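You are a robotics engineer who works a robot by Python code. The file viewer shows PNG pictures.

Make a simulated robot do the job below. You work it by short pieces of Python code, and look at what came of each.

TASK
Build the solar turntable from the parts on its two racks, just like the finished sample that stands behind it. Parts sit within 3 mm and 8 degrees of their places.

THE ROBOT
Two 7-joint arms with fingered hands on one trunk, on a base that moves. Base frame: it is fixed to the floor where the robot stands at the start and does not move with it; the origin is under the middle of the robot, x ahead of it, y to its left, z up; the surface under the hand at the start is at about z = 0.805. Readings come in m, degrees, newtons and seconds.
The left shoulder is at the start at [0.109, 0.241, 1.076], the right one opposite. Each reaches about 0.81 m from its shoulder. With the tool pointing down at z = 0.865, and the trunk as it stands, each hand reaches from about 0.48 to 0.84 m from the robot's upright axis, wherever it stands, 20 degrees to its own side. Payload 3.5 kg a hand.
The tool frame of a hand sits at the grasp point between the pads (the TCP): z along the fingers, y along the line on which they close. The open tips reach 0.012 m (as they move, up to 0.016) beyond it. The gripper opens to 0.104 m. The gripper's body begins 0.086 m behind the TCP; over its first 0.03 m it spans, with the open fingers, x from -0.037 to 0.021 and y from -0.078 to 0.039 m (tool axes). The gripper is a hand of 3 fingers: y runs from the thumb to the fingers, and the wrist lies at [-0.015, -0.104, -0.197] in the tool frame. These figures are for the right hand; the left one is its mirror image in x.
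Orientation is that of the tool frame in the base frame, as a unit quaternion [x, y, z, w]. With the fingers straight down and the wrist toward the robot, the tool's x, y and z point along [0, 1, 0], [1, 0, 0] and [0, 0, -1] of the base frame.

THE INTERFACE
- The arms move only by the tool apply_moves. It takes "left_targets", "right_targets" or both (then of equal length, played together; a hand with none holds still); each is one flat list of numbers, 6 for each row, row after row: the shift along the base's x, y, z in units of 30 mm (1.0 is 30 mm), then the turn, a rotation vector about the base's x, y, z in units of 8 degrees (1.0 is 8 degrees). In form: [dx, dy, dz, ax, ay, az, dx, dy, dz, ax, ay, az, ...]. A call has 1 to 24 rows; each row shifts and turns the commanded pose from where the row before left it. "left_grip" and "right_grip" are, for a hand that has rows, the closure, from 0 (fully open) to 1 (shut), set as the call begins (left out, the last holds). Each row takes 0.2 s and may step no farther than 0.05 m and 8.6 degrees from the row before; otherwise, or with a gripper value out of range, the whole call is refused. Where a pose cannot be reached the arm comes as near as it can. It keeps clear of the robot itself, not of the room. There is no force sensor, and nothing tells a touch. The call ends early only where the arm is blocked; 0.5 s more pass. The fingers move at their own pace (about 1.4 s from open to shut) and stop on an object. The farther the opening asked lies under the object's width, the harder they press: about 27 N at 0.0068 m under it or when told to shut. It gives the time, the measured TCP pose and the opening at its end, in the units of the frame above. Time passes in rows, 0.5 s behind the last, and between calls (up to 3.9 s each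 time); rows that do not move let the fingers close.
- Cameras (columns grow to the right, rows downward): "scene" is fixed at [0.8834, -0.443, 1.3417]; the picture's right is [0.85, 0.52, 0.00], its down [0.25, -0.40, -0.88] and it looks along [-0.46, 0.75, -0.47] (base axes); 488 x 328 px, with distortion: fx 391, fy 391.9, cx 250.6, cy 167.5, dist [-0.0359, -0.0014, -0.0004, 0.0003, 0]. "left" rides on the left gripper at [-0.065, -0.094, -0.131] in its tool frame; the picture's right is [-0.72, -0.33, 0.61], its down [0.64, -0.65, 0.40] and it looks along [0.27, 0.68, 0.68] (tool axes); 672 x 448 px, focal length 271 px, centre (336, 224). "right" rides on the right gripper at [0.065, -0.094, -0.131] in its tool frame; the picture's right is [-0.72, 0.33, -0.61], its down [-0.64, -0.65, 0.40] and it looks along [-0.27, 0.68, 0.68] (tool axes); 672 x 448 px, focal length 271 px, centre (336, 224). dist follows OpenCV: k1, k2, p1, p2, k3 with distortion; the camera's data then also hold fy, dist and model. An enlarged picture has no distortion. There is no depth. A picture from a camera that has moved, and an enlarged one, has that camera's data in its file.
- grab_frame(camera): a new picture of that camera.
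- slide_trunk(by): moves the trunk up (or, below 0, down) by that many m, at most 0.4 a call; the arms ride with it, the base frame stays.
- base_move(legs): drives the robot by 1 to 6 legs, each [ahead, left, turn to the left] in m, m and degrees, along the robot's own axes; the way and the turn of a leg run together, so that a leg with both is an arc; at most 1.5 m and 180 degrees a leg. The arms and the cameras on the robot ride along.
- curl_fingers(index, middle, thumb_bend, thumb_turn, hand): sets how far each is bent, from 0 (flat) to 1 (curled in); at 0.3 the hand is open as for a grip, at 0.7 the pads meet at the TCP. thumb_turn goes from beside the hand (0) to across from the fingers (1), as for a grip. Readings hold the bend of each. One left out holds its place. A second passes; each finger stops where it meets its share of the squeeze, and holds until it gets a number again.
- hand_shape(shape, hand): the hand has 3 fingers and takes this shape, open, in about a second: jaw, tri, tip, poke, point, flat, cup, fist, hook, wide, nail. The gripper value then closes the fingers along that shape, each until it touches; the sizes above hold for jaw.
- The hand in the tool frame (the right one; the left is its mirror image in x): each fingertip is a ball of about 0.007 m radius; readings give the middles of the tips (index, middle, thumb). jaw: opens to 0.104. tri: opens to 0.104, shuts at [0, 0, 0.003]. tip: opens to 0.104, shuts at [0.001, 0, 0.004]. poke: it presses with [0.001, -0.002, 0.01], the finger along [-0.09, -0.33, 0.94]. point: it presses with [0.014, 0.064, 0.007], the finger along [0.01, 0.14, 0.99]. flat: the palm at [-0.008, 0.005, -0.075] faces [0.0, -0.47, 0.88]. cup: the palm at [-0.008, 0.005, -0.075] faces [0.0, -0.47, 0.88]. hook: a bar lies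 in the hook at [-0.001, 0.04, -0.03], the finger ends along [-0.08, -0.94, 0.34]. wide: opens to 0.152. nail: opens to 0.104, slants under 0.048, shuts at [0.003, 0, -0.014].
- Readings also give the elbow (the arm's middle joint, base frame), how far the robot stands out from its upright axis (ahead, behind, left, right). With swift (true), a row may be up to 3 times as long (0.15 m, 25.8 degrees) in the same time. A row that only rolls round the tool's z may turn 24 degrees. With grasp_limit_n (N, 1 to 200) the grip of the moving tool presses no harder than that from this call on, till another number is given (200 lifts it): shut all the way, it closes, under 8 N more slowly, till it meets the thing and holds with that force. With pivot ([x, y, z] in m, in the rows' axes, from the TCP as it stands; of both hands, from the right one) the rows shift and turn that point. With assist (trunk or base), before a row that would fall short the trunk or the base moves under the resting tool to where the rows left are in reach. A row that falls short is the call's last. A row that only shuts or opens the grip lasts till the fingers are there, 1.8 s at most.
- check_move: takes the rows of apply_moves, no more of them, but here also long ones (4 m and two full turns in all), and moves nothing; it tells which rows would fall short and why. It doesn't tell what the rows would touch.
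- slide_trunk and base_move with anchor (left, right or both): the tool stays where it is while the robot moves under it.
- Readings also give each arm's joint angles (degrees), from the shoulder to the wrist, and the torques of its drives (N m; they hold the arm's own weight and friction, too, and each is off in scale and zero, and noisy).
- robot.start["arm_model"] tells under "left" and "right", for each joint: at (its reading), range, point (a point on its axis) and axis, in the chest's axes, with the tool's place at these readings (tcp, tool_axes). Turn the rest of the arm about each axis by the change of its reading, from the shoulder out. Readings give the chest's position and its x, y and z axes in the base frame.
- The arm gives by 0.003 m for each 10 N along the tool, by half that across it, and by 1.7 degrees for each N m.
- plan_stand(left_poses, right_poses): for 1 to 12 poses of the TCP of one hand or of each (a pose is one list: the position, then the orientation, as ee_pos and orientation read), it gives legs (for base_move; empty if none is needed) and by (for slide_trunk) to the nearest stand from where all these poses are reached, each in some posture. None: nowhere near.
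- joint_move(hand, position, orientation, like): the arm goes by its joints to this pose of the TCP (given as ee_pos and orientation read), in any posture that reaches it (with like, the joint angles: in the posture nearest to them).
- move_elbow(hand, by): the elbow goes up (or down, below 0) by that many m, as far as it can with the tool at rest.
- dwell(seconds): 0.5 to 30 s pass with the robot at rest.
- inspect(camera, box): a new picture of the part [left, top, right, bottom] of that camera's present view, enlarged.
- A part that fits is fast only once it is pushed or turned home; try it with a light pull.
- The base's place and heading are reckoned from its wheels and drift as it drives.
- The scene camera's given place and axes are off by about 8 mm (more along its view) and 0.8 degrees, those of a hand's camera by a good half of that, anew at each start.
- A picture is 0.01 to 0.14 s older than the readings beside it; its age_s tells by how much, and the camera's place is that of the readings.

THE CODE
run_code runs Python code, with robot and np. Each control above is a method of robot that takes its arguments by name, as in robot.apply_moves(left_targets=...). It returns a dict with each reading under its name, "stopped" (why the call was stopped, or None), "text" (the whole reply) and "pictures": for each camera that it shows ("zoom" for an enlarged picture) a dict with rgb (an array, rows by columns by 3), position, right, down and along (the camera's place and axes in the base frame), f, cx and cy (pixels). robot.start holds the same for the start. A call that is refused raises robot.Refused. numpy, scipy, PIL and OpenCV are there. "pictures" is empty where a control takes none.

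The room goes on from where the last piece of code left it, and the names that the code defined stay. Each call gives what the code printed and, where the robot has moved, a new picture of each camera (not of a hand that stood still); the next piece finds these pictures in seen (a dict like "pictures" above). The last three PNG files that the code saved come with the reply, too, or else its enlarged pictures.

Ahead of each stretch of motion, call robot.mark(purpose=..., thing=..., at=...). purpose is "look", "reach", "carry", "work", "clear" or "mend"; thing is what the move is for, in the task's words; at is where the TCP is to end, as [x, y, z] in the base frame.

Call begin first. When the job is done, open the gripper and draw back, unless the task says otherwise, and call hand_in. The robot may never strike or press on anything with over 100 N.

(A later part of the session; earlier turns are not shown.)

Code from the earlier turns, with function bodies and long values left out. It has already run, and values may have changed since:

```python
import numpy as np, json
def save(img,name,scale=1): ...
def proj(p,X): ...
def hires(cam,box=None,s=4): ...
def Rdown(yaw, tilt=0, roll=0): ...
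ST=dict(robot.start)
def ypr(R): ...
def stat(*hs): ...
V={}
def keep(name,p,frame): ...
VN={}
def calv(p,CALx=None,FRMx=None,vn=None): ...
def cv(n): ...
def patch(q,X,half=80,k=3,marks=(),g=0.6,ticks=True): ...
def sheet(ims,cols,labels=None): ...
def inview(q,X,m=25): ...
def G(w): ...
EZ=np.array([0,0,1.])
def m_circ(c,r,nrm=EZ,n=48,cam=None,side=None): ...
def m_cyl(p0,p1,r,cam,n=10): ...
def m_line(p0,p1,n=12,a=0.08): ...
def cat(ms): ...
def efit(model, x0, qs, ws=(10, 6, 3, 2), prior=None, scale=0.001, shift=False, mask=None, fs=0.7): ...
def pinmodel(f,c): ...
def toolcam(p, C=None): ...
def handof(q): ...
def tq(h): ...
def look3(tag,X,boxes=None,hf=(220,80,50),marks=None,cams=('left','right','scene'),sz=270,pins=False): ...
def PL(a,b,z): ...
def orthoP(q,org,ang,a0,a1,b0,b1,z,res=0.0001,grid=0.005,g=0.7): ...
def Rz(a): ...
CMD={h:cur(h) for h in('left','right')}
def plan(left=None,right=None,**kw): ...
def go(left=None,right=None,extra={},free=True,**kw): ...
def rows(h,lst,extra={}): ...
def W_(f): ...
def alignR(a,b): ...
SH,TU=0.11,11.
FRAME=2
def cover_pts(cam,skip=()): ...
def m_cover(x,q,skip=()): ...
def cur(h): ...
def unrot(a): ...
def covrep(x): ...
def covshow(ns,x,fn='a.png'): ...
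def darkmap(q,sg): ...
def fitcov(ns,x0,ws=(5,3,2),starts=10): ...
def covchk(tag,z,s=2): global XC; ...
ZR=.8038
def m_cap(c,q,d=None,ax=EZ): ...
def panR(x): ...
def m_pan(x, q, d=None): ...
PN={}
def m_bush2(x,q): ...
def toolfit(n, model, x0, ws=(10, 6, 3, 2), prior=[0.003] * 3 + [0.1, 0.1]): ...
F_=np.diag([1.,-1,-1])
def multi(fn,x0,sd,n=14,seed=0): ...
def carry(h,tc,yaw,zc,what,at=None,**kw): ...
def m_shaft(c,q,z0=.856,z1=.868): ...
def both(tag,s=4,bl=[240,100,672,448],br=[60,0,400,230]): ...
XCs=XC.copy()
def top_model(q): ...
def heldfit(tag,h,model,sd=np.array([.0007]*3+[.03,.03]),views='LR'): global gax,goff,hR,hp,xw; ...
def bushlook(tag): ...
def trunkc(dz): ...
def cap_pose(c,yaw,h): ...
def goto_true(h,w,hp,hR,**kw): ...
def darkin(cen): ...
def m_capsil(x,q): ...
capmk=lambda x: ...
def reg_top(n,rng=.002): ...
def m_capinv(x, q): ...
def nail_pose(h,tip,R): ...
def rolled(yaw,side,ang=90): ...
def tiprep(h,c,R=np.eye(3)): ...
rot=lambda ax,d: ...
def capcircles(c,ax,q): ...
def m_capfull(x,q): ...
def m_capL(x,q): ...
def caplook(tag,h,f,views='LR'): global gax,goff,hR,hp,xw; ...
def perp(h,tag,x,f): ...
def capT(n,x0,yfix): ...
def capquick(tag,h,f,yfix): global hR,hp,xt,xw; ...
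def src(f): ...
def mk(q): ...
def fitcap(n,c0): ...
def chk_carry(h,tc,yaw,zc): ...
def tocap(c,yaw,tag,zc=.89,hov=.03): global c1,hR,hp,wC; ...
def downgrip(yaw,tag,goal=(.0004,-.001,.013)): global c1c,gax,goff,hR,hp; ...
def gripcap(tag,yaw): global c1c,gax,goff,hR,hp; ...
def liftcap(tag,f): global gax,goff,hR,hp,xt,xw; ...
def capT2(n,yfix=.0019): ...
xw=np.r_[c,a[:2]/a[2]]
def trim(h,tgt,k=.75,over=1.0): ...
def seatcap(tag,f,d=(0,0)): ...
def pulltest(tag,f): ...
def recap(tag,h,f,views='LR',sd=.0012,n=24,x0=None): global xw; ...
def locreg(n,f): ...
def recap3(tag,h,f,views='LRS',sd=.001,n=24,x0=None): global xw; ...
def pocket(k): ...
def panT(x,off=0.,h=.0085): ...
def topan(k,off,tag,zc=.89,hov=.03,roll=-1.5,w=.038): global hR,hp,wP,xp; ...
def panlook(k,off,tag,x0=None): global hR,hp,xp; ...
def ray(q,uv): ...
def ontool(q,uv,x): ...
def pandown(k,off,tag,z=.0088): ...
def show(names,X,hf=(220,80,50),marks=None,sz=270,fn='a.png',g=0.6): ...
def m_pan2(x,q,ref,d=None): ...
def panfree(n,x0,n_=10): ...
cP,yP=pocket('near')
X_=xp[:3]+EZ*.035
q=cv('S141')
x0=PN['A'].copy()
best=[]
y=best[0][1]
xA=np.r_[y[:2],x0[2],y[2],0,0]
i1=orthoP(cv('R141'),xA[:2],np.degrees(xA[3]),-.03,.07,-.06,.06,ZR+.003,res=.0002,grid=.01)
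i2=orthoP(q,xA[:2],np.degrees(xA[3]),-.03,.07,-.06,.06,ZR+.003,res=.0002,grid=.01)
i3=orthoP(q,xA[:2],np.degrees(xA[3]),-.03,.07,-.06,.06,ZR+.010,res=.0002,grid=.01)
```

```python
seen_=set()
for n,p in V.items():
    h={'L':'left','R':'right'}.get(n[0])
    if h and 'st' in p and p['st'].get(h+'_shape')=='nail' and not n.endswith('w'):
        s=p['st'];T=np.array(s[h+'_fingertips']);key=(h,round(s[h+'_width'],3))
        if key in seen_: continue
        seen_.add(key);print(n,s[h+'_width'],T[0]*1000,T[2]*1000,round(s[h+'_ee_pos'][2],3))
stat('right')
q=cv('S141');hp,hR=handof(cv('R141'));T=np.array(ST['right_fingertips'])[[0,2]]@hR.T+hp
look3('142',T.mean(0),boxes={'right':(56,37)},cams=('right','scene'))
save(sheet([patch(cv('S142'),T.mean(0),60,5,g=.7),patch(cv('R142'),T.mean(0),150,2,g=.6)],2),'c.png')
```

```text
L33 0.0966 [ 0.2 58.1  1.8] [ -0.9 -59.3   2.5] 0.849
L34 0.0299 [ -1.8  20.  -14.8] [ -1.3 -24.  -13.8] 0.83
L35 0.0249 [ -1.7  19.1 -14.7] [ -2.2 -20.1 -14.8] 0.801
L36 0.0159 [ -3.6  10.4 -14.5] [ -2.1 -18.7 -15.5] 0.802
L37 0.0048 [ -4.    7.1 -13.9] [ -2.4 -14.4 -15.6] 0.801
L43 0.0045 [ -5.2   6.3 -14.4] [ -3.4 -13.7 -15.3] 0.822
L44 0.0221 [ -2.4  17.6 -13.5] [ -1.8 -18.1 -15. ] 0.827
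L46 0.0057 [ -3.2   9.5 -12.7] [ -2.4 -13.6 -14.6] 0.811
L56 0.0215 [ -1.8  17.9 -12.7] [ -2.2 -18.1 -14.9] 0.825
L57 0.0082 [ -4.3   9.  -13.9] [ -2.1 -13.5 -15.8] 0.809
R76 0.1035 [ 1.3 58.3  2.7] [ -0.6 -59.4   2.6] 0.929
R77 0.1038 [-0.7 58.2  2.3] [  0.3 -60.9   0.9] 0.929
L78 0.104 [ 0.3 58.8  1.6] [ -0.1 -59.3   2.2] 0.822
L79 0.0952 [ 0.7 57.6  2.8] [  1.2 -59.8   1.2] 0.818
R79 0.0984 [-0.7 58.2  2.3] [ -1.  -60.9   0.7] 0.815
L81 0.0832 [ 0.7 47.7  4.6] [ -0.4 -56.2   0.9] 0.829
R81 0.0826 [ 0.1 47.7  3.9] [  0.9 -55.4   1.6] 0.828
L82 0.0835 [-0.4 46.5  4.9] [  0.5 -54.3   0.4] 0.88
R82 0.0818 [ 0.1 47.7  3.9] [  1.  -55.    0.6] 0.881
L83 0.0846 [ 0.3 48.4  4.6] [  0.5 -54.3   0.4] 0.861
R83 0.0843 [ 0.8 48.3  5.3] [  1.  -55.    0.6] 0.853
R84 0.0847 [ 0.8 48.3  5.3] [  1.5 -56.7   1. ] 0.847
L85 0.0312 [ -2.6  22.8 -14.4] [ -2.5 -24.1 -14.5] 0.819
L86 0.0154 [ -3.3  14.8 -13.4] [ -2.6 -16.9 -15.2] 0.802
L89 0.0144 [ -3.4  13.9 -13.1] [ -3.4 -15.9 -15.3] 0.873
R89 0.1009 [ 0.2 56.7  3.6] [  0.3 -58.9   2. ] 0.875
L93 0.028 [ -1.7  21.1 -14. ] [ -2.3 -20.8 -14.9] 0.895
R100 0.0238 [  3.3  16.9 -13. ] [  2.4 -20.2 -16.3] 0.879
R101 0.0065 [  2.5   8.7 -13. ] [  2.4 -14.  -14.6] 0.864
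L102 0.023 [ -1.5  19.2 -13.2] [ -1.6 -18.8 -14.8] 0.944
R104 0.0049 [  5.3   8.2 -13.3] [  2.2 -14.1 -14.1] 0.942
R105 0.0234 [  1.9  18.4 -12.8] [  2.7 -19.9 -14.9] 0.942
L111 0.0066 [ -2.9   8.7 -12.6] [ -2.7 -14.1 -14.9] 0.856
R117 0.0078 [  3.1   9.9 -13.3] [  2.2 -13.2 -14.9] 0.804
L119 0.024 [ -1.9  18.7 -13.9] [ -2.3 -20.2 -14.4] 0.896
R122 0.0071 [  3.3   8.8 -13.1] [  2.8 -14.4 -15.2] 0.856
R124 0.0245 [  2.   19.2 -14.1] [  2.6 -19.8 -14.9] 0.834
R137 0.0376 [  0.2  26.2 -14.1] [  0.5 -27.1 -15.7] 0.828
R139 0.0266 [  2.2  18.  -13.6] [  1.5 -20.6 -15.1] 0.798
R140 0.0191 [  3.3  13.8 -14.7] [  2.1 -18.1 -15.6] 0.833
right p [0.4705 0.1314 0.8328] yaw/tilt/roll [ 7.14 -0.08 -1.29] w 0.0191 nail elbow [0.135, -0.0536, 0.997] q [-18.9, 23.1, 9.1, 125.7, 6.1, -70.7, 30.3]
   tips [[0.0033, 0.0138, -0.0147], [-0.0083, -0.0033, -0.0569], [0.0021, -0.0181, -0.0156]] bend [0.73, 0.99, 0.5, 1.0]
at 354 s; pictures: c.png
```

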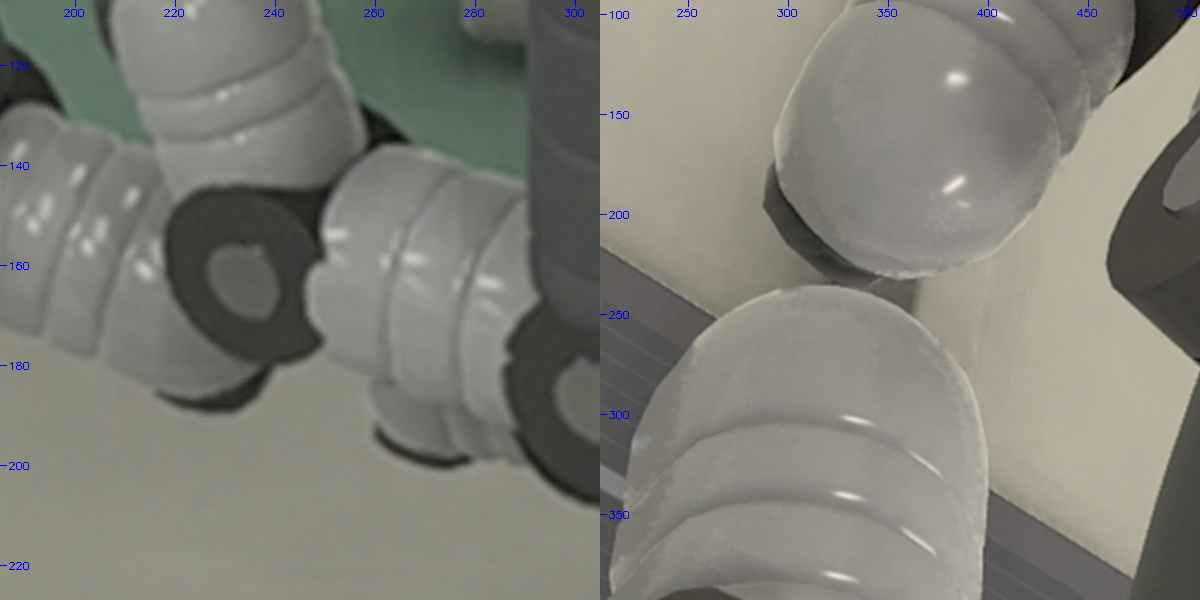

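```python
PD=np.array([.014,.045,.0033])
def m_pan3(x,q,ref=None,bb=.0008):
    w,l,t=PD;R=panR(x);c=x[:3];ref=x if ref is None else ref;cam=panR(ref).T@(q['position']-ref[:3]);ms=[];e=np.eye(3)
    L=lambda a,b,n:m_line(c+R@np.array(a,float),c+R@np.array(b,float),n,.03)
    for sg in(1,-1):
        ms.append(L([sg*bb,-.041,0],[sg*bb,.041,0],30))
        ms.append(L([sg*.011,-.041,0],[sg*.011,.041,0],16))
        ms.append(L([-.0105,sg*.0415,0],[.0105,sg*.0415,0],8))
        ms.append(L([sg*w,-l,0],[sg*w,l,0],24))
        ms.append(L([-w,sg*l,0],[w,sg*l,0],12))
    return cat(ms)
def pfit(qs,x0,free=(0,1,3),sd=.001,n=10,ws=(8,5,3,2)):
    fr=list(free);sc=np.array([1e-3]*3+[.02]*3)[fr]
    def full(y): x=x0.copy();x[fr]=y;return x
    y,st=multi(lambda y:efit(lambda y,q:m_pan3(full(y),q,x0),y,qs,ws=ws,prior=sc*4,scale=sc),x0[fr],sc*sd*1000*np.where(sc>.01,.5,1),n)
    return full(y),st
xA2=xA.copy();xA2[:3]+=panR(xA)@[.015,-.0005,0];xA2[2]=ZR+.0033
xA2,st=pfit([cv('S141')],xA2);print(xA2,st)
xA3,st=pfit([cv('R141')],xA2,sd=.0015,n=16);print(xA3,st)
i1=orthoP(cv('R139'),xp[:2],np.degrees(xp[3]),-.02,.02,.0,.05,ZR+.0033,res=.0001,grid=.005)
save(sheet([patch(cv('S141'),xA2[:3],120,2.3,[(m_pan3(xA2,cv('S141'))[0],(255,0,0))]),patch(cv('R141'),xA3[:3]+panR(xA3)@[0,.025,0],180,1.53,[(m_pan3(xA3,cv('R141'))[0],(255,0,0))]),i1],3),'c.png')
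```

```text
[0.4821 0.1084 0.8071 0.2893 0.     0.    ] [(154, 180, 0.42)]
[0.4805 0.1082 0.8071 0.287  0.     0.    ] [(60, 180, 0.65)]
at 354 s; pictures: c.png
```

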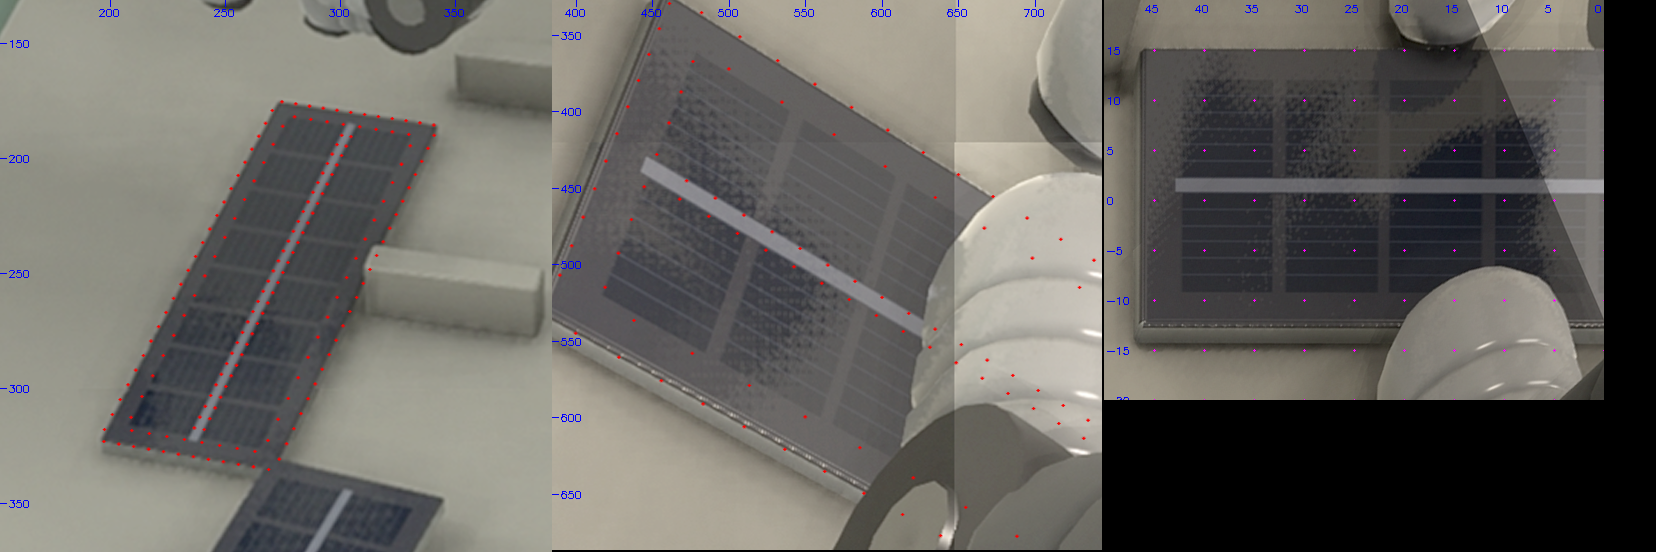

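```python
def m_pan3(x,q,ref=None):
    R=panR(x);c=x[:3];ms=[]
    L=lambda a,b,n:m_line(c+R@np.array(a,float),c+R@np.array(b,float),n,.03)
    for sg in(1,-1):
        ms.append(L([sg*.0007,-.041,0],[sg*.0007,.041,0],32))
        ms.append(L([sg*.0105,-.041,0],[sg*.0105,.041,0],16))
        ms.append(L([-.01,sg*.04115,0],[.01,sg*.04115,0],8))
        ms.append(L([sg*.0138,-.045,0],[sg*.0138,.045,0],24))
        ms.append(L([-.0138,sg*.045,0],[.0138,sg*.045,0],10))
        for k in(1,2,3):
            for o in(-.0006,.0006): ms.append(L([-.01,sg*k*.01045+o,0],[.01,sg*k*.01045+o,0],4))
    return cat(ms)
def pantool(n,x0,free=(0,1,2,3,4,5),sd=.001,n_=12):
    # panel in the (z-flipped) tool frame
    q=toolcam(V[n]);q=dict(q,**{k:F_@q[k] for k in('position','right','down','along')})
    x,st=pfit([q],x0,free,sd,n_);return x,st,q
def w2t(x,hp,hR):
    A=F_@hR.T;R=A@panR(x);a=R[:,2];Rr=alignR(EZ,a).T@R
    return np.r_[A@(x[:3]-hp),np.arctan2(Rr[1,0],Rr[0,0]),a[:2]/a[2]]
def t2w(x,hp,hR):
    A=hR@F_;R=A@panR(x);a=R[:,2];Rr=alignR(EZ,a).T@R
    return np.r_[hp+A@x[:3],np.arctan2(Rr[1,0],Rr[0,0]),a[:2]/a[2]]
hp,hR=handof(cv('R139'));x139=xp.copy();x139[2]=ZR+.0033;x139[:3]+=panR(xp)@[.0014,.0012,0];x139[4:]=0
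t0=w2t(x139,hp,hR);print(t0)
for fr in((0,1,3),(0,1,2,3),(0,1,2,3,4,5)):
    t,st,q=pantool('R139',t0,fr);print(t,st)
PN['A']=xA3.copy()
wP=nail_pose('right',panT(xA3,.0135,.0085+.0015),Rdown(np.degrees(xA3[3]),0,-1.5))
hp,hR=handof(cv('R141'));dlt=CMD['right'][0]-hp;print(dlt,wP[0],CMD['right'][0])
robot.mark(purpose='mend',thing='solar panel',at=list(map(float,wP[0])))
p0,R0=CMD['right'];pw=wP[0]+dlt*[1,1,0]
go(right=[(np.r_[pw[:2],p0[2]-.004],wP[1]),(pw+EZ*.013,wP[1])],acc=.006,vend=.003,free=False,extra={'right_grip':G(.036),'grasp_limit_n':10})
def panlook(k,off,tag,x0=None):
    global xp,hp,hR,xs_
    x=PN[k] if x0 is None else x0;ns=look3(tag,x[:3],boxes={'right':(110,110),'scene':(40,40)},cams=('right','scene'))
    xp,st=pfit([cv('R'+tag)],x,sd=.0015,n=14);print('panel fit',((xp-x)[:2]*1000).round(1),np.degrees(xp[3]-x[3]).round(2),st)
    hp,hR=handof(cv('R'+tag));tiprep('right',panT(xp,off,0),panR(xp));print('hand ypr',ypr(hR).round(1),'panel yaw',np.degrees(xp[3]).round(1),'cmd',CMD['right'][0])
    y,st=pfit([cv('R'+tag)],xp,(0,1,2,3),sd=.0005,n=6);print('free depth',((y-xp)[:3]*1000).round(1),st)
    show(ns,panT(xp,off,.003),hf=[330,130],marks=lambda q:[(m_pan3(xp,q)[0],(255,0,0))] if q['cam']=='right' else (),sz=300)
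panlook('A',.0135,'143')
```

```text
[-0.012  -0.0004  0.0084 -1.5627 -0.0233 -0.0032]
[-0.012  -0.0004  0.0084 -1.5653 -0.0233 -0.0032] [(103, 228, 0.54)]
[-0.0122 -0.0007  0.008  -1.5646 -0.0233 -0.0032] [(105, 228, 0.47)]
[-0.0104  0.0002  0.0091 -1.5578 -0.0325  0.001 ] [(94, 228, 0.43)]
[ 0.0001  0.0019 -0.0003] [0.4787 0.1187 0.7992] [0.4688 0.1316 0.833 ]
right 7 rows; err mm [-1.4 -0.9  0. ] deg [-0.    0.21 -0.43] w 0.0358 elbow uv [ 0.116 -0.12   1.012] tq [4.0, 4.45, 2.01, 5.13]
panel fit [-0.7  0.1] 0.16 [(91, 228, 0.43)]
tips [[26.2, -1.2, 20.0], [-24.0, 0.9, 22.0]] hand-cmd [-0.1 -1.4 -1.5] 0.0358 [[0.0014, 0.0241, -0.0132], [0.0031, -0.0261, -0.0152]] [ 4.    4.45  2.01  5.13 -0.3   0.68 -0.06]
hand ypr [16.1 -0.1 -1.4] panel yaw 16.6 cmd [0.4788 0.1206 0.8122]
free depth [ 1.1  0.9 -1.8] [(133, 228, 0.44)]
at 355 s; pictures: scene, right, a.png
```

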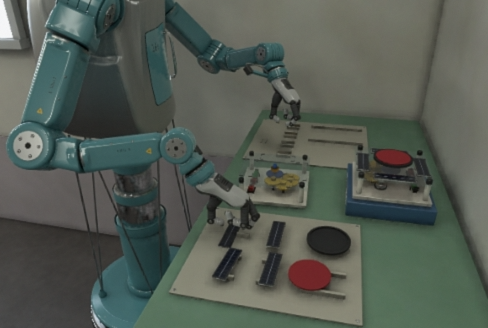

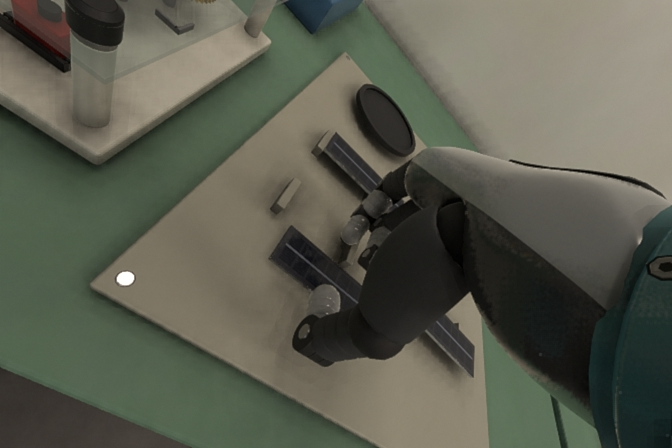

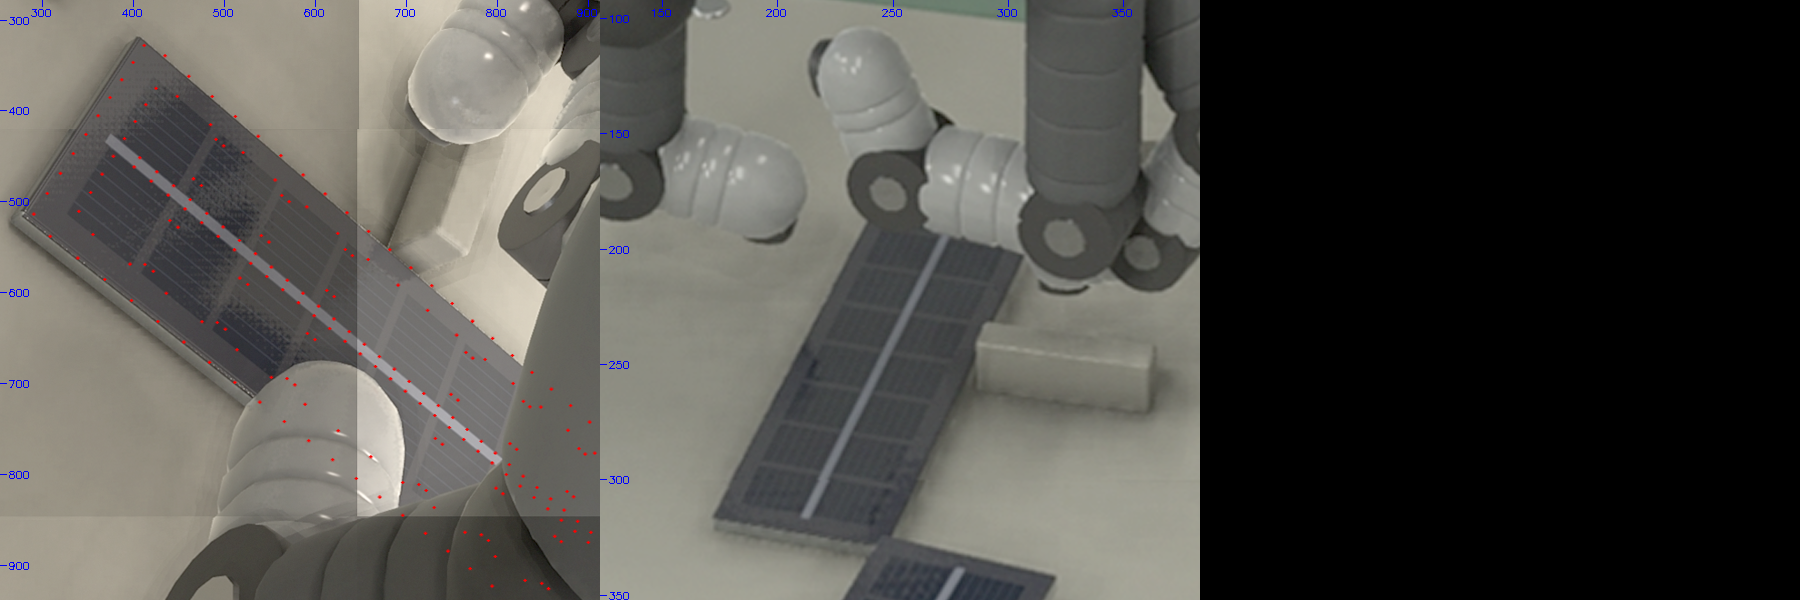

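```python
def panlook(k,off,tag,x0=None):
    global xp,hp,hR
    x=PN[k] if x0 is None else x0;ns=look3(tag,x[:3],boxes={'right':(110,110),'scene':(40,40)},cams=('right','scene'))
    y,st=pfit([cv('R'+tag)],x,sd=.0015,n=10)
    xp,st=pfit([cv('R'+tag)],y,(0,1,2,3),sd=.0008,n=14);print('panel fit',((xp-x)[:3]*1000).round(1),np.degrees(xp[3]-x[3]).round(2),st)
    hp,hR=handof(cv('R'+tag));tiprep('right',panT(xp,off,0),panR(xp));print('hand ypr',ypr(hR).round(1),'panel yaw',np.degrees(xp[3]).round(1),'cmd',CMD['right'][0])
    t=w2t(xp,hp,hR);print('in tool',(t[:3]*1000).round(1),'top at grip',round((t[2]-t[4]*(.002-t[0])-t[5]*(-.001-t[1]))*1000,2),'hand z - cmd (by panel)',round((hp[2]-(xp[2]-PN[k][2])-CMD['right'][0][2])*1000,1))
    show(ns,panT(xp,off,.003),hf=[330,130],marks=lambda q:[(m_pan3(xp,q)[0],(255,0,0))] if q['cam']=='right' else (),sz=300)
d=panR(xp)@[.0002,.0018,-.0121];p0,R0=CMD['right']
go(right=[(p0+d*[1,1,.3],Rz(.4)@R0),(p0+d,Rz(.4)@R0)],acc=.004,vend=.002,free=False)
panlook('A',.0135,'144')
```

```text
right 4 rows; err mm [ 1.6 -1.1 -0.4] deg [ 0.18  0.08 -0.25] w 0.0358 elbow uv [ 0.116 -0.114  1.01 ] tq [4.1, 4.41, 1.95, 5.14]
panel fit [0.8 1.3 0.4] 0.12 [(116, 228, 0.52)]
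tips [[25.5, 0.2, 8.7], [-24.7, 2.0, 10.7]] hand-cmd [ 0.8 -1.  -0.3] 0.0358 [[0.0014, 0.0241, -0.0132], [0.0031, -0.0261, -0.0152]] [ 4.1   4.41  1.95  5.14 -0.22  0.65 -0.09]
hand ypr [16.6 -0.  -1.4] panel yaw 16.6 cmd [0.4785 0.1223 0.8001]
in tool [-12.2   1.4   7.4] top at grip 7.76 hand z - cmd (by panel) -0.7
at 357 s; pictures: scene, right, a.png
```

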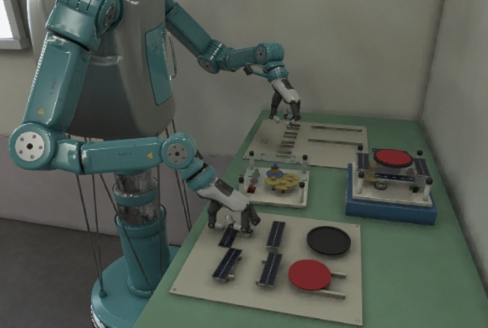

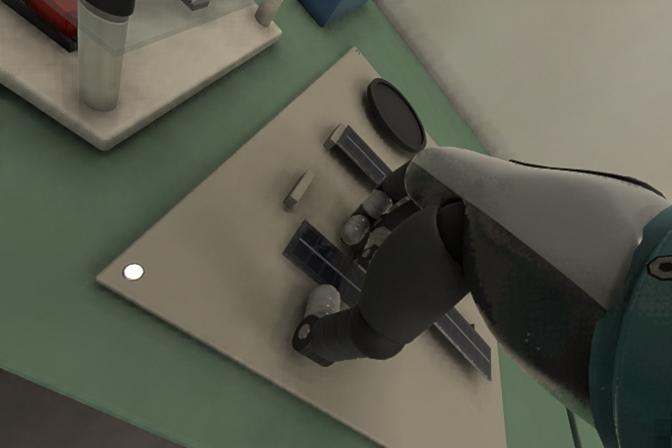

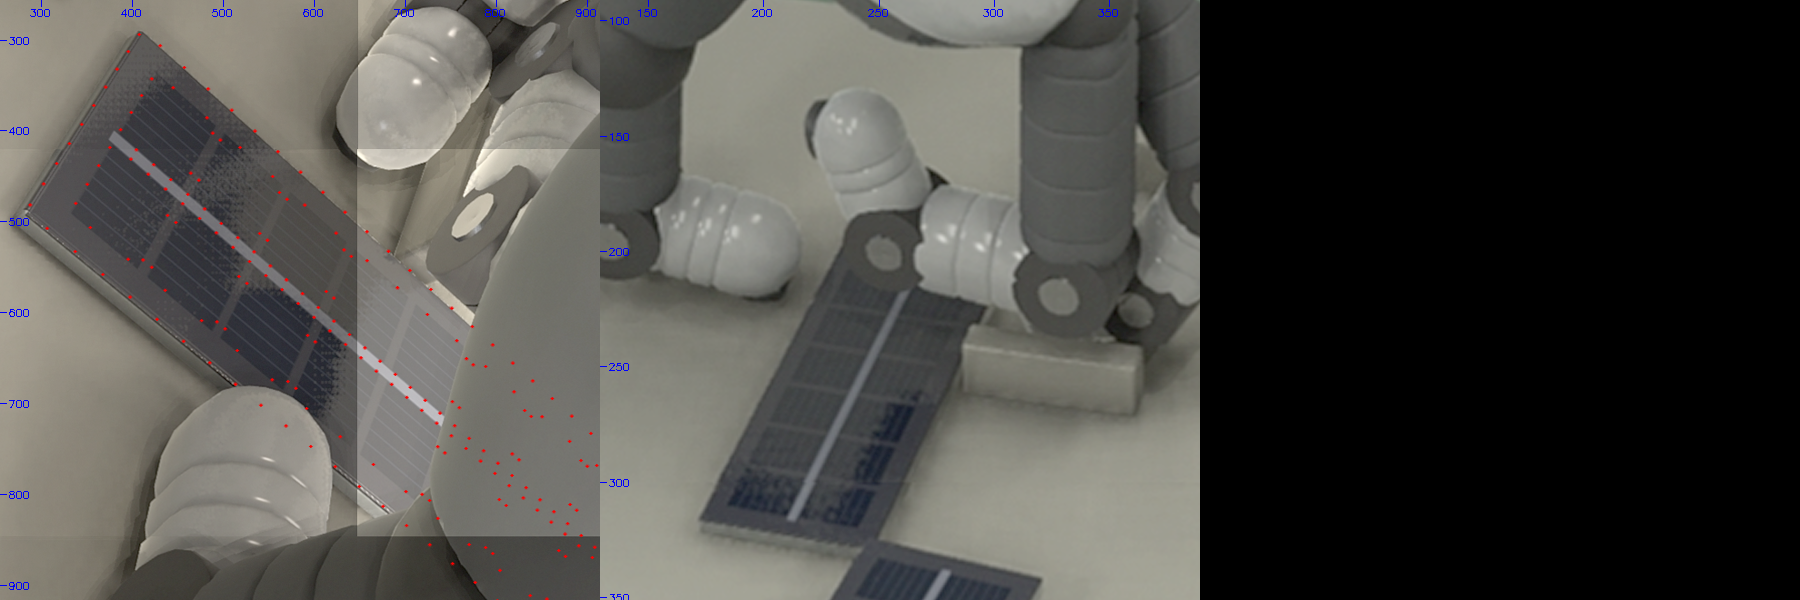

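```python
rows('right',[(0,0,0)],extra={'right_grip':1.0,'grasp_limit_n':10})
stat('right')
panlook('A',.0135,'145',xp)
```

```text
right p [0.4793 0.1213 0.7995] yaw/tilt/roll [16.59 -0.02 -1.31] w 0.0208 nail elbow [0.1497, -0.0736, 1.0101] q [-20.3, 28.0, 8.7, 117.3, 14.4, -58.7, 22.5]
   tips [[0.0021, 0.0186, -0.0126], [-0.009, -0.0042, -0.0519], [0.0021, -0.0213, -0.0143]] bend [0.72, 0.96, 0.5, 1.0]
panel fit [-0.2  0.4 -0.8] -1.21 [(103, 228, 0.5)]
tips [[19.4, 1.5, 9.0], [-20.5, 0.7, 10.7]] hand-cmd [ 0.2 -0.5 -0.2] 0.0208 [[0.0021, 0.0186, -0.0126], [0.0021, -0.0213, -0.0143]] [ 3.47  5.01  1.89  4.86 -0.17  0.58 -0.08]
hand ypr [16.5 -0.1 -1.5] panel yaw 15.4 cmd [0.4785 0.1223 0.8001]
in tool [-12.4   1.1   6.5] top at grip 6.88 hand z - cmd (by panel) 0.2
at 358 s; pictures: scene, right, a.png
```

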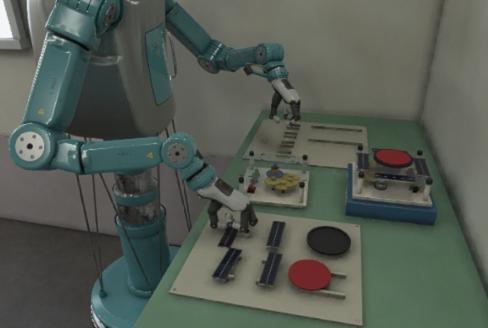

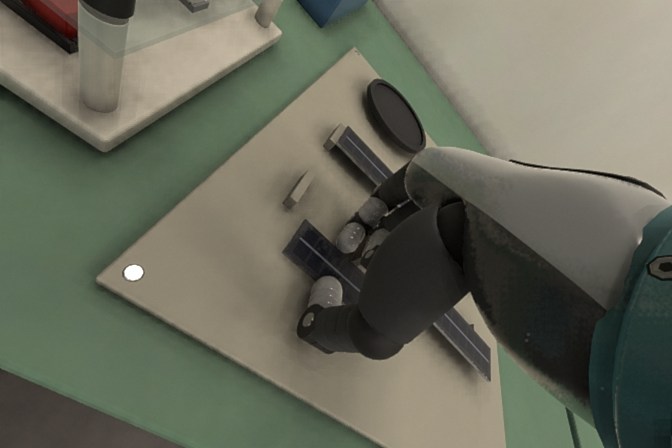

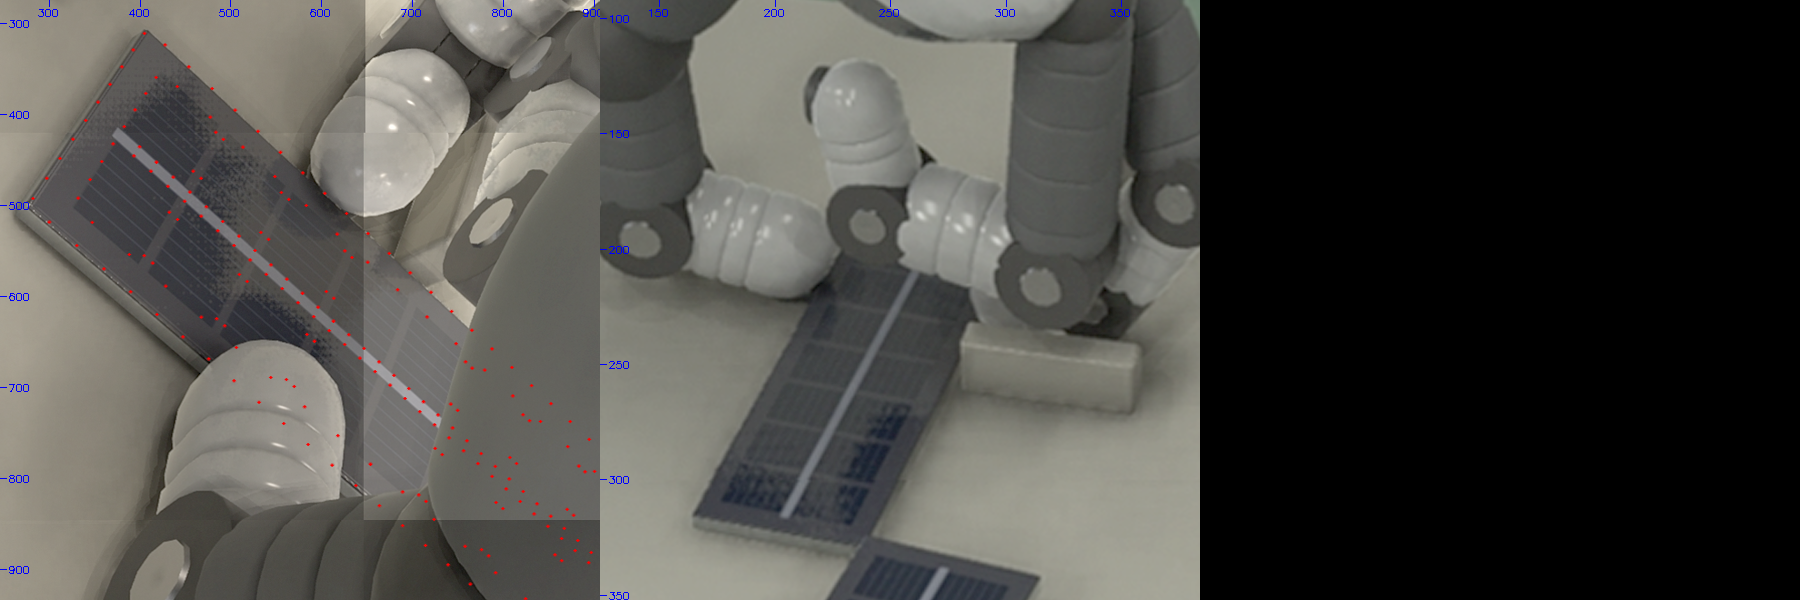

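```python
tP=w2t(xp,hp,hR)
robot.mark(purpose='carry',thing='solar panel',at=list(map(float,cP)))
rows('right',[(0,0,.002),(0,0,.004)])
def panheld(tag,free=(0,1,2,3,4,5),cams=('right','scene')):
    global tP,hp,hR,xw
    hp,hR=cur('right');x=t2w(tP,hp,hR);ns=look3(tag,x[:3],boxes={'right':(110,110),'scene':(40,40)},cams=cams)
    t,st,q=pantool('R'+tag,tP,free,sd=.0006,n_=12);print('in tool',(t[:3]*1000).round(1),np.degrees(t[3:]).round(1),'change',((t-tP)[:3]*1000).round(1),np.degrees((t-tP)[3:]).round(1),st,ST['right_width'],tq('right'))
    tP=t;hp,hR=handof(cv('R'+tag));xw=t2w(t,hp,hR);print('world',xw[:3],np.degrees(xw[3:]).round(1))
    show(ns,panT(xw,.012,.003),hf=[330,130],marks=lambda q:[(m_pan3(xw,q)[0],(255,0,0))] if q['cam']=='right' else (),sz=300)
panheld('146')
```

```text
in tool [-12.    0.9   6.5] [-90.2  -0.8   0.2] change [ 0.3 -0.2 -0. ] [1.  0.7 0.1] [(107, 228, 0.47)] 0.0204 [ 3.56  5.16  2.21  5.42 -0.14  0.6  -0.06]
world [0.4802 0.1106 0.8129] [16.4 -0.4  0.6]
at 359 s; pictures: scene, right, a.png
```

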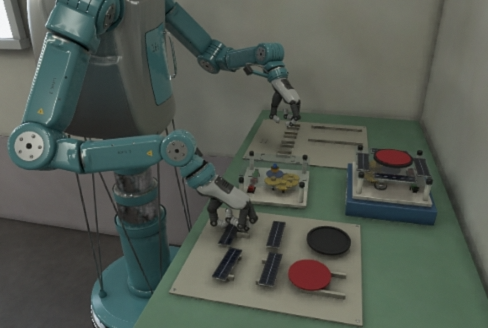

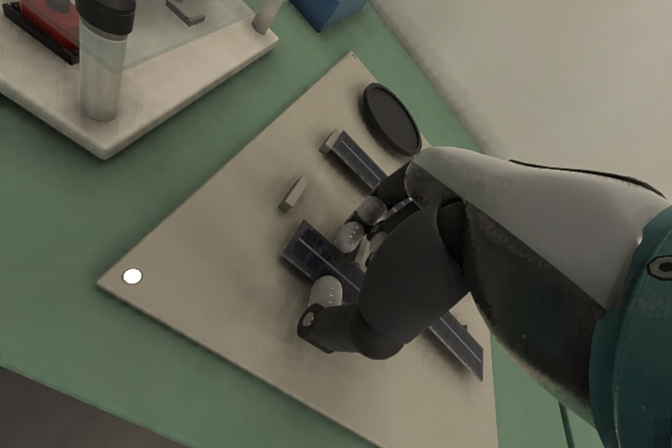

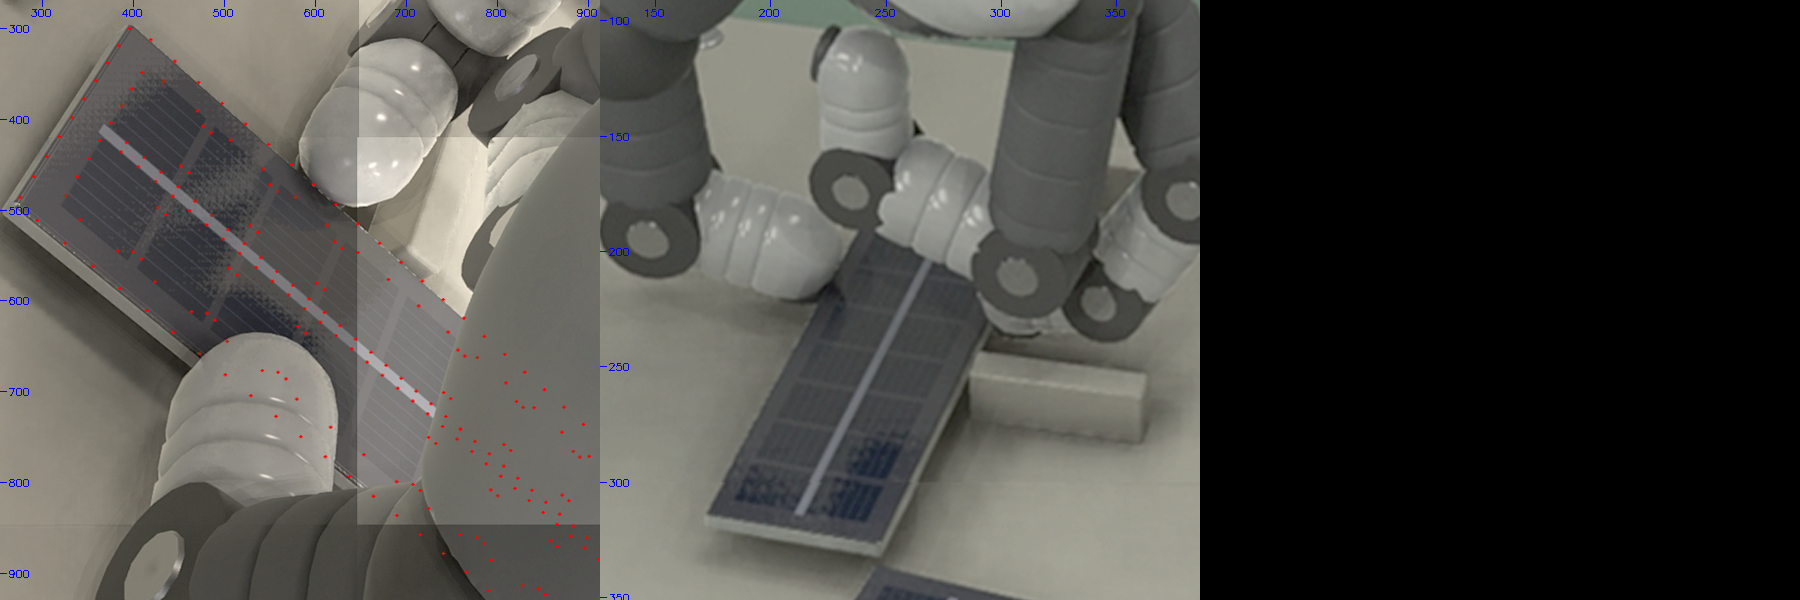

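```python
def hand_for(tP,c,yaw):
    # true hand pose that puts the held panel level at top centre c
    Rp=Rz(yaw);R=Rp@(F_@panR(tP)).T;return c-R@F_@tP[:3],R
def pancarry(pk,hov=.006,zc=.893,dl=(-.0012,.0013,0),flip=0):
    global cP,yP
    cP,yP=pocket(pk);p1,R1=hand_for(tP,cP+EZ*(PD[2]+hov),yP+flip);p1=p1+dl;p0,R0=CMD['right']
    ws=[(np.r_[p0[:2],zc],R0),(np.r_[p1[:2],zc],R1),(p1,R1)];k=dict(acc=.009,vend=.003,blend=.025)
    a,n=plan(right=ws,**k);t=robot.check_move(**unrot(a))['text'];print(n,ypr(R1).round(1),t.split('\n')[0])
    if 'every row' not in t: return False
    robot.mark(purpose='carry',thing='solar panel',at=list(map(float,p1-EZ*hov)))
    go(right=ws,free=False,**k);return True
def pocklook(tag,views='RS',reg='LRS'):
    global hp,hR,xw,tP
    ns=look3(tag,cP+EZ*.004,boxes={'right':(110,110),'scene':(40,34),'left':(56,56)})
    for cam,c in(('right','R'),('left','L')):
        q=cv(c+tag);k=271.2/q['f'];P=np.array([PL(a,b,z) for a in(-.09,.09) for b in(-.09,.09) for z in(.81,.865)]);P=P[(P-q['position'])@q['along']>.02]
        uv=(proj(q,P)-[q['cx'],q['cy']])*k+[336,224];l,t=np.clip(uv.min(0),0,[672,448]);r,b=np.clip(uv.max(0),0,[672,448])
        if cam=='right': r=min(r,420)
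        keep(c+tag+'w',hires(cam,[int(l),int(t),int(r),int(b)],3 if cam=='right' else 5),FRAME);reg_top(c+tag+'w',.003);VN[c+tag]=VN[c+tag+'w']
    keep('S'+tag+'w',hires('scene',[225,140,320,215],6),FRAME);reg_top('S'+tag+'w',.002);VN['S'+tag]=VN['S'+tag+'w']
    t,st,q=pantool('R'+tag,tP,(0,1,2,3,4,5),sd=.0005,n_=8);print('in tool',(t[:3]*1000).round(1),np.degrees(t[3:]).round(1),'change',((t-tP)[:3]*1000).round(1),np.degrees((t-tP)[3:]).round(1),st,ST['right_width'],tq('right'))
    hp,hR=handof(cv('R'+tag));x0=t2w(t,hp,hR);panrep('by hand',x0)
    xw,st=pfit([cv(c+tag) for c in views],x0,(0,1,2,3,4,5),sd=.0005,n=10,ws=(6,4,3,2));panrep('fit '+str(st),xw);tP=w2t(xw,hp,hR)
    print('hand-cmd',((hp-CMD['right'][0])*1000).round(1))
    pshow(tag)
def panrep(s,x):
    R=Rz(yP);dy=(np.degrees(x[3])-yP+90)%180-90
    print(s,'across/along/up mm',((x[:3]-cP-EZ*PD[2])@R*1000).round(2),'yaw',round(dy,2),'slopes deg',np.degrees(np.r_[x[4:],0]@R)[:2].round(1))
def pshow(tag,hf=(230,380,130)):
    xx=np.r_[cP+EZ*PD[2],np.radians(yP),0,0]
    def out(x):
        R=panR(x);return np.vstack([m_line(x[:3]+R@a,x[:3]+R@b,n,0)[0] for a,b,n in(([-.0138,-.045,0],[-.0138,.045,0],14),([.0138,-.045,0],[.0138,.045,0],14),([-.0138,.045,0],[.0138,.045,0],6),([-.0138,-.045,0],[.0138,-.045,0],6))])
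    save(sheet([patch(cv(c+tag),cP+EZ*.004+(Rz(yP)@[0,.015,0] if c=='R' else 0),h_,290/h_,[(out(xw),(255,0,0)),(out(xx),(0,255,0))]) for c,h_ in zip('LRS',hf)],3),'a.png')
if pancarry('near'): pocklook('147')
```

```text
14 [22.4 -0.2 -0.8] every row is in reach
right 14 rows; err mm [-0.5  0.5  0.4] deg [ 0.34  0.03 -0.  ] w 0.0204 elbow uv [ 0.183 -0.018  0.964] tq [5.53, 1.01, 0.84, 5.61]
R147w pose fix mm [ 2.  -2.2  0.2] deg [0.16 0.17 0.71] inl 235 / 337 0.42
L147w pose fix mm [-1.1 -0.5 -0.5] deg [-0.22 -0.02  0.42] inl 285 / 477 0.52
S147w pose fix mm [0. 0. 0.] deg [0. 0. 0.] inl 258 / 485 0.57
in tool [-11.5   1.7   7.7] [-90.1  -0.1  -0.6] change [0.6 0.9 1.2] [ 0.1  0.7 -0.8] [(103, 228, 0.53)] 0.0204 [ 5.53  1.01  0.84  5.61 -0.29  0.67 -0.05]
by hand across/along/up mm [-1.36 -0.17  7.62] yaw 0.71 slopes deg [0.8 0.4]
fit [(98, 228, 0.41), (180, 228, 0.42)] across/along/up mm [-0.91 -0.47  7.05] yaw 0.2 slopes deg [1.1 1. ]
hand-cmd [ 0.9 -2.2  0.5]
at 362 s; pictures: scene, right, a.png
```

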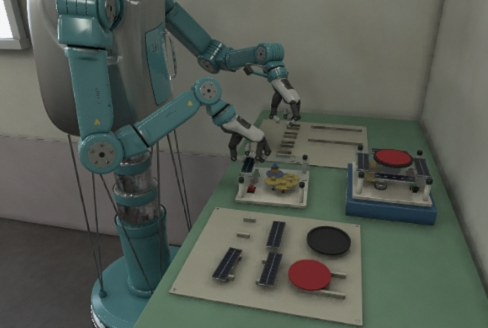

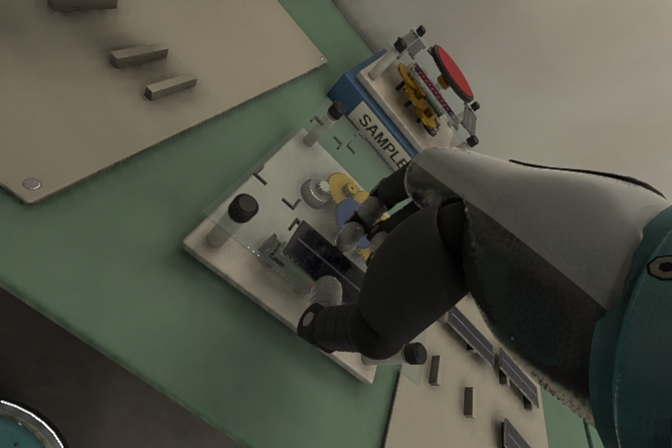

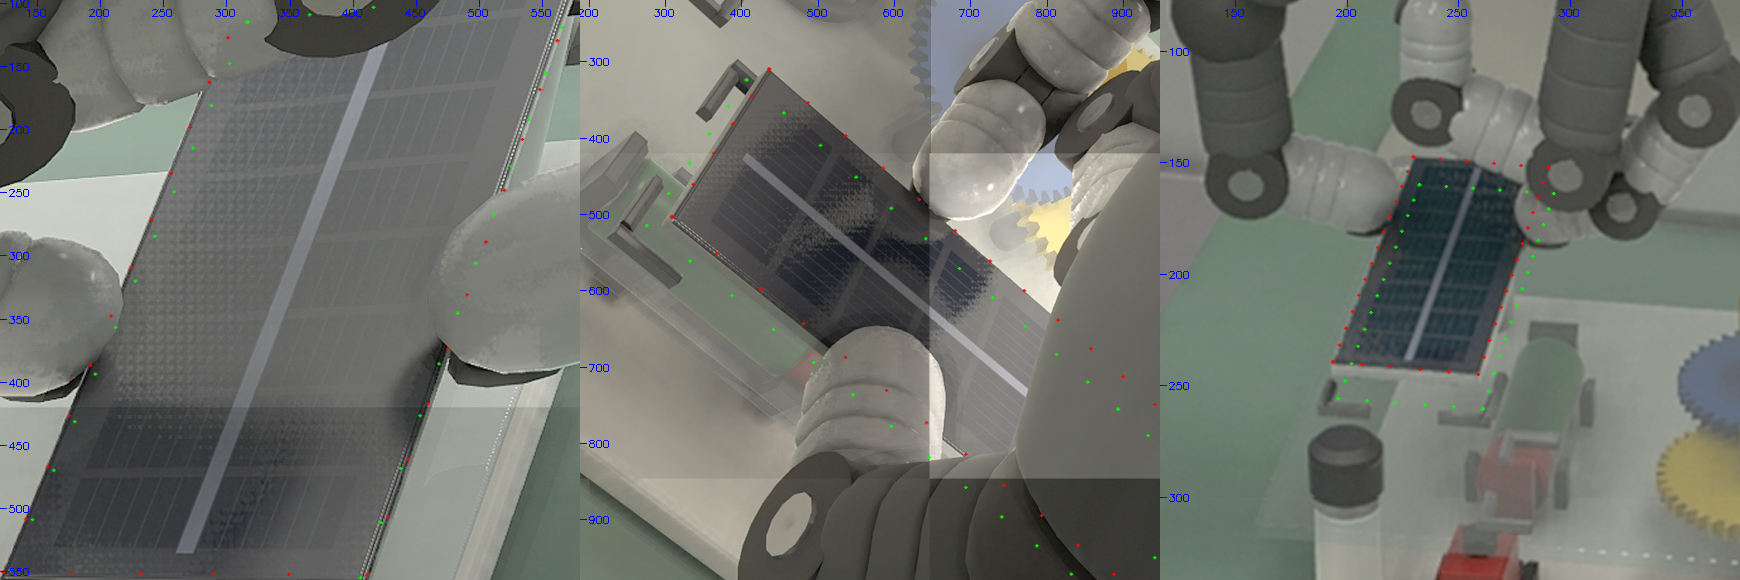

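```python
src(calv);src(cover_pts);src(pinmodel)
def top_model(q):
    cam=q['position'];ms=[m_cover(XCs,q)]
    for f in('P1','P2','P3','P4'):
        if inview(q,W_(f),-80): ms+=[m_capsil(np.r_[W_(f)+EZ*.0033,0,0],q),m_cyl(W_(f)-EZ*.035,W_(f)-EZ*.003,.006,cam,12),m_circ(W_(f)+EZ*.0138,.005,EZ,24,cam,'near')]
    return cat(ms)
def sreg(n,nw):
    q=cv(nw);x,st=multi(lambda x:efit(lambda x,q:top_model(q),x,[q],ws=(6,4,3,2),shift=True,scale=1.,prior=[8,8]),[0.,0.],np.array([2.,2.]),6);print(nw,'shift px',x.round(1),st)
    SH[n]=x*V[n]['f']/V[nw]['f'];SH[nw]=x
SH={}
def cv(n):
    q=calv(V[n],vn=VN.get(n))
    return dict(q,cx=q['cx']+SH[n][0],cy=q['cy']+SH[n][1]) if n in SH else q
tag='147'
for c in 'LR': reg_top(c+tag+'w',.003);VN[c+tag]=VN[c+tag+'w']
sreg('S'+tag,'S'+tag+'w')
ims=[]
for c,h_ in zip('LRS',(520,300,220)):
    q=cv(c+tag+'w');ims.append(patch(q,PL(-.03,.02,.855) if c!='S' else PL(0,0,.85),h_,295/h_,[(top_model(q)[0],(255,0,0))]))
save(sheet(ims,3),'b.png')
```

```text
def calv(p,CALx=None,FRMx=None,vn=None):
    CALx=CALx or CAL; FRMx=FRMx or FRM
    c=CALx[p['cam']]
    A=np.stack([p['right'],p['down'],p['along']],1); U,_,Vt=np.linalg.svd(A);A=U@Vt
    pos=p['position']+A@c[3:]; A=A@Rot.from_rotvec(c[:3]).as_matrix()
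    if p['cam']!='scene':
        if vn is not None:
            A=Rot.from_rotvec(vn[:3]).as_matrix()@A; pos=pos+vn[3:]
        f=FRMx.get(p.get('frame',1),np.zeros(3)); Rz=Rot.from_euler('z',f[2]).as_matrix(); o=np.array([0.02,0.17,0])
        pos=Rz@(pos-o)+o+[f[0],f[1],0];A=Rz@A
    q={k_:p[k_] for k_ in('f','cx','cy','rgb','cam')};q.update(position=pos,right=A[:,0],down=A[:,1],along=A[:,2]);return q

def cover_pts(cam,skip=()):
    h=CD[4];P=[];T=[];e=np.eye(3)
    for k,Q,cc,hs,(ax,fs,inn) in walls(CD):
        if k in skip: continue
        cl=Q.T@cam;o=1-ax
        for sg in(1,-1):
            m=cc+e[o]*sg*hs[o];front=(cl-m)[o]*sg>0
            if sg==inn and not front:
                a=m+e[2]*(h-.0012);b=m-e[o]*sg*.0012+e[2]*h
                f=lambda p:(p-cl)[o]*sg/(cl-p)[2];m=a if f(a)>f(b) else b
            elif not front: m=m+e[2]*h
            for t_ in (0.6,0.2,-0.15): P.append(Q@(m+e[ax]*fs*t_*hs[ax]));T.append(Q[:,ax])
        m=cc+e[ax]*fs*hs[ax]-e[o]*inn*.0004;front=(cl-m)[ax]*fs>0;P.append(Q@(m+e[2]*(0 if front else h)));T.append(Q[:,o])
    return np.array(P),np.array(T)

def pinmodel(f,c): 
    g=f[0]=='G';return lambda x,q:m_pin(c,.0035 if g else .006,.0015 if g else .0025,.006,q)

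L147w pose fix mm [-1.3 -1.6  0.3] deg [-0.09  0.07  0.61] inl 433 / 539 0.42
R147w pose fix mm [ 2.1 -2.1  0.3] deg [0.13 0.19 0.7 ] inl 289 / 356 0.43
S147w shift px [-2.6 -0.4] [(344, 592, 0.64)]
at 362 s; pictures: b.png
```

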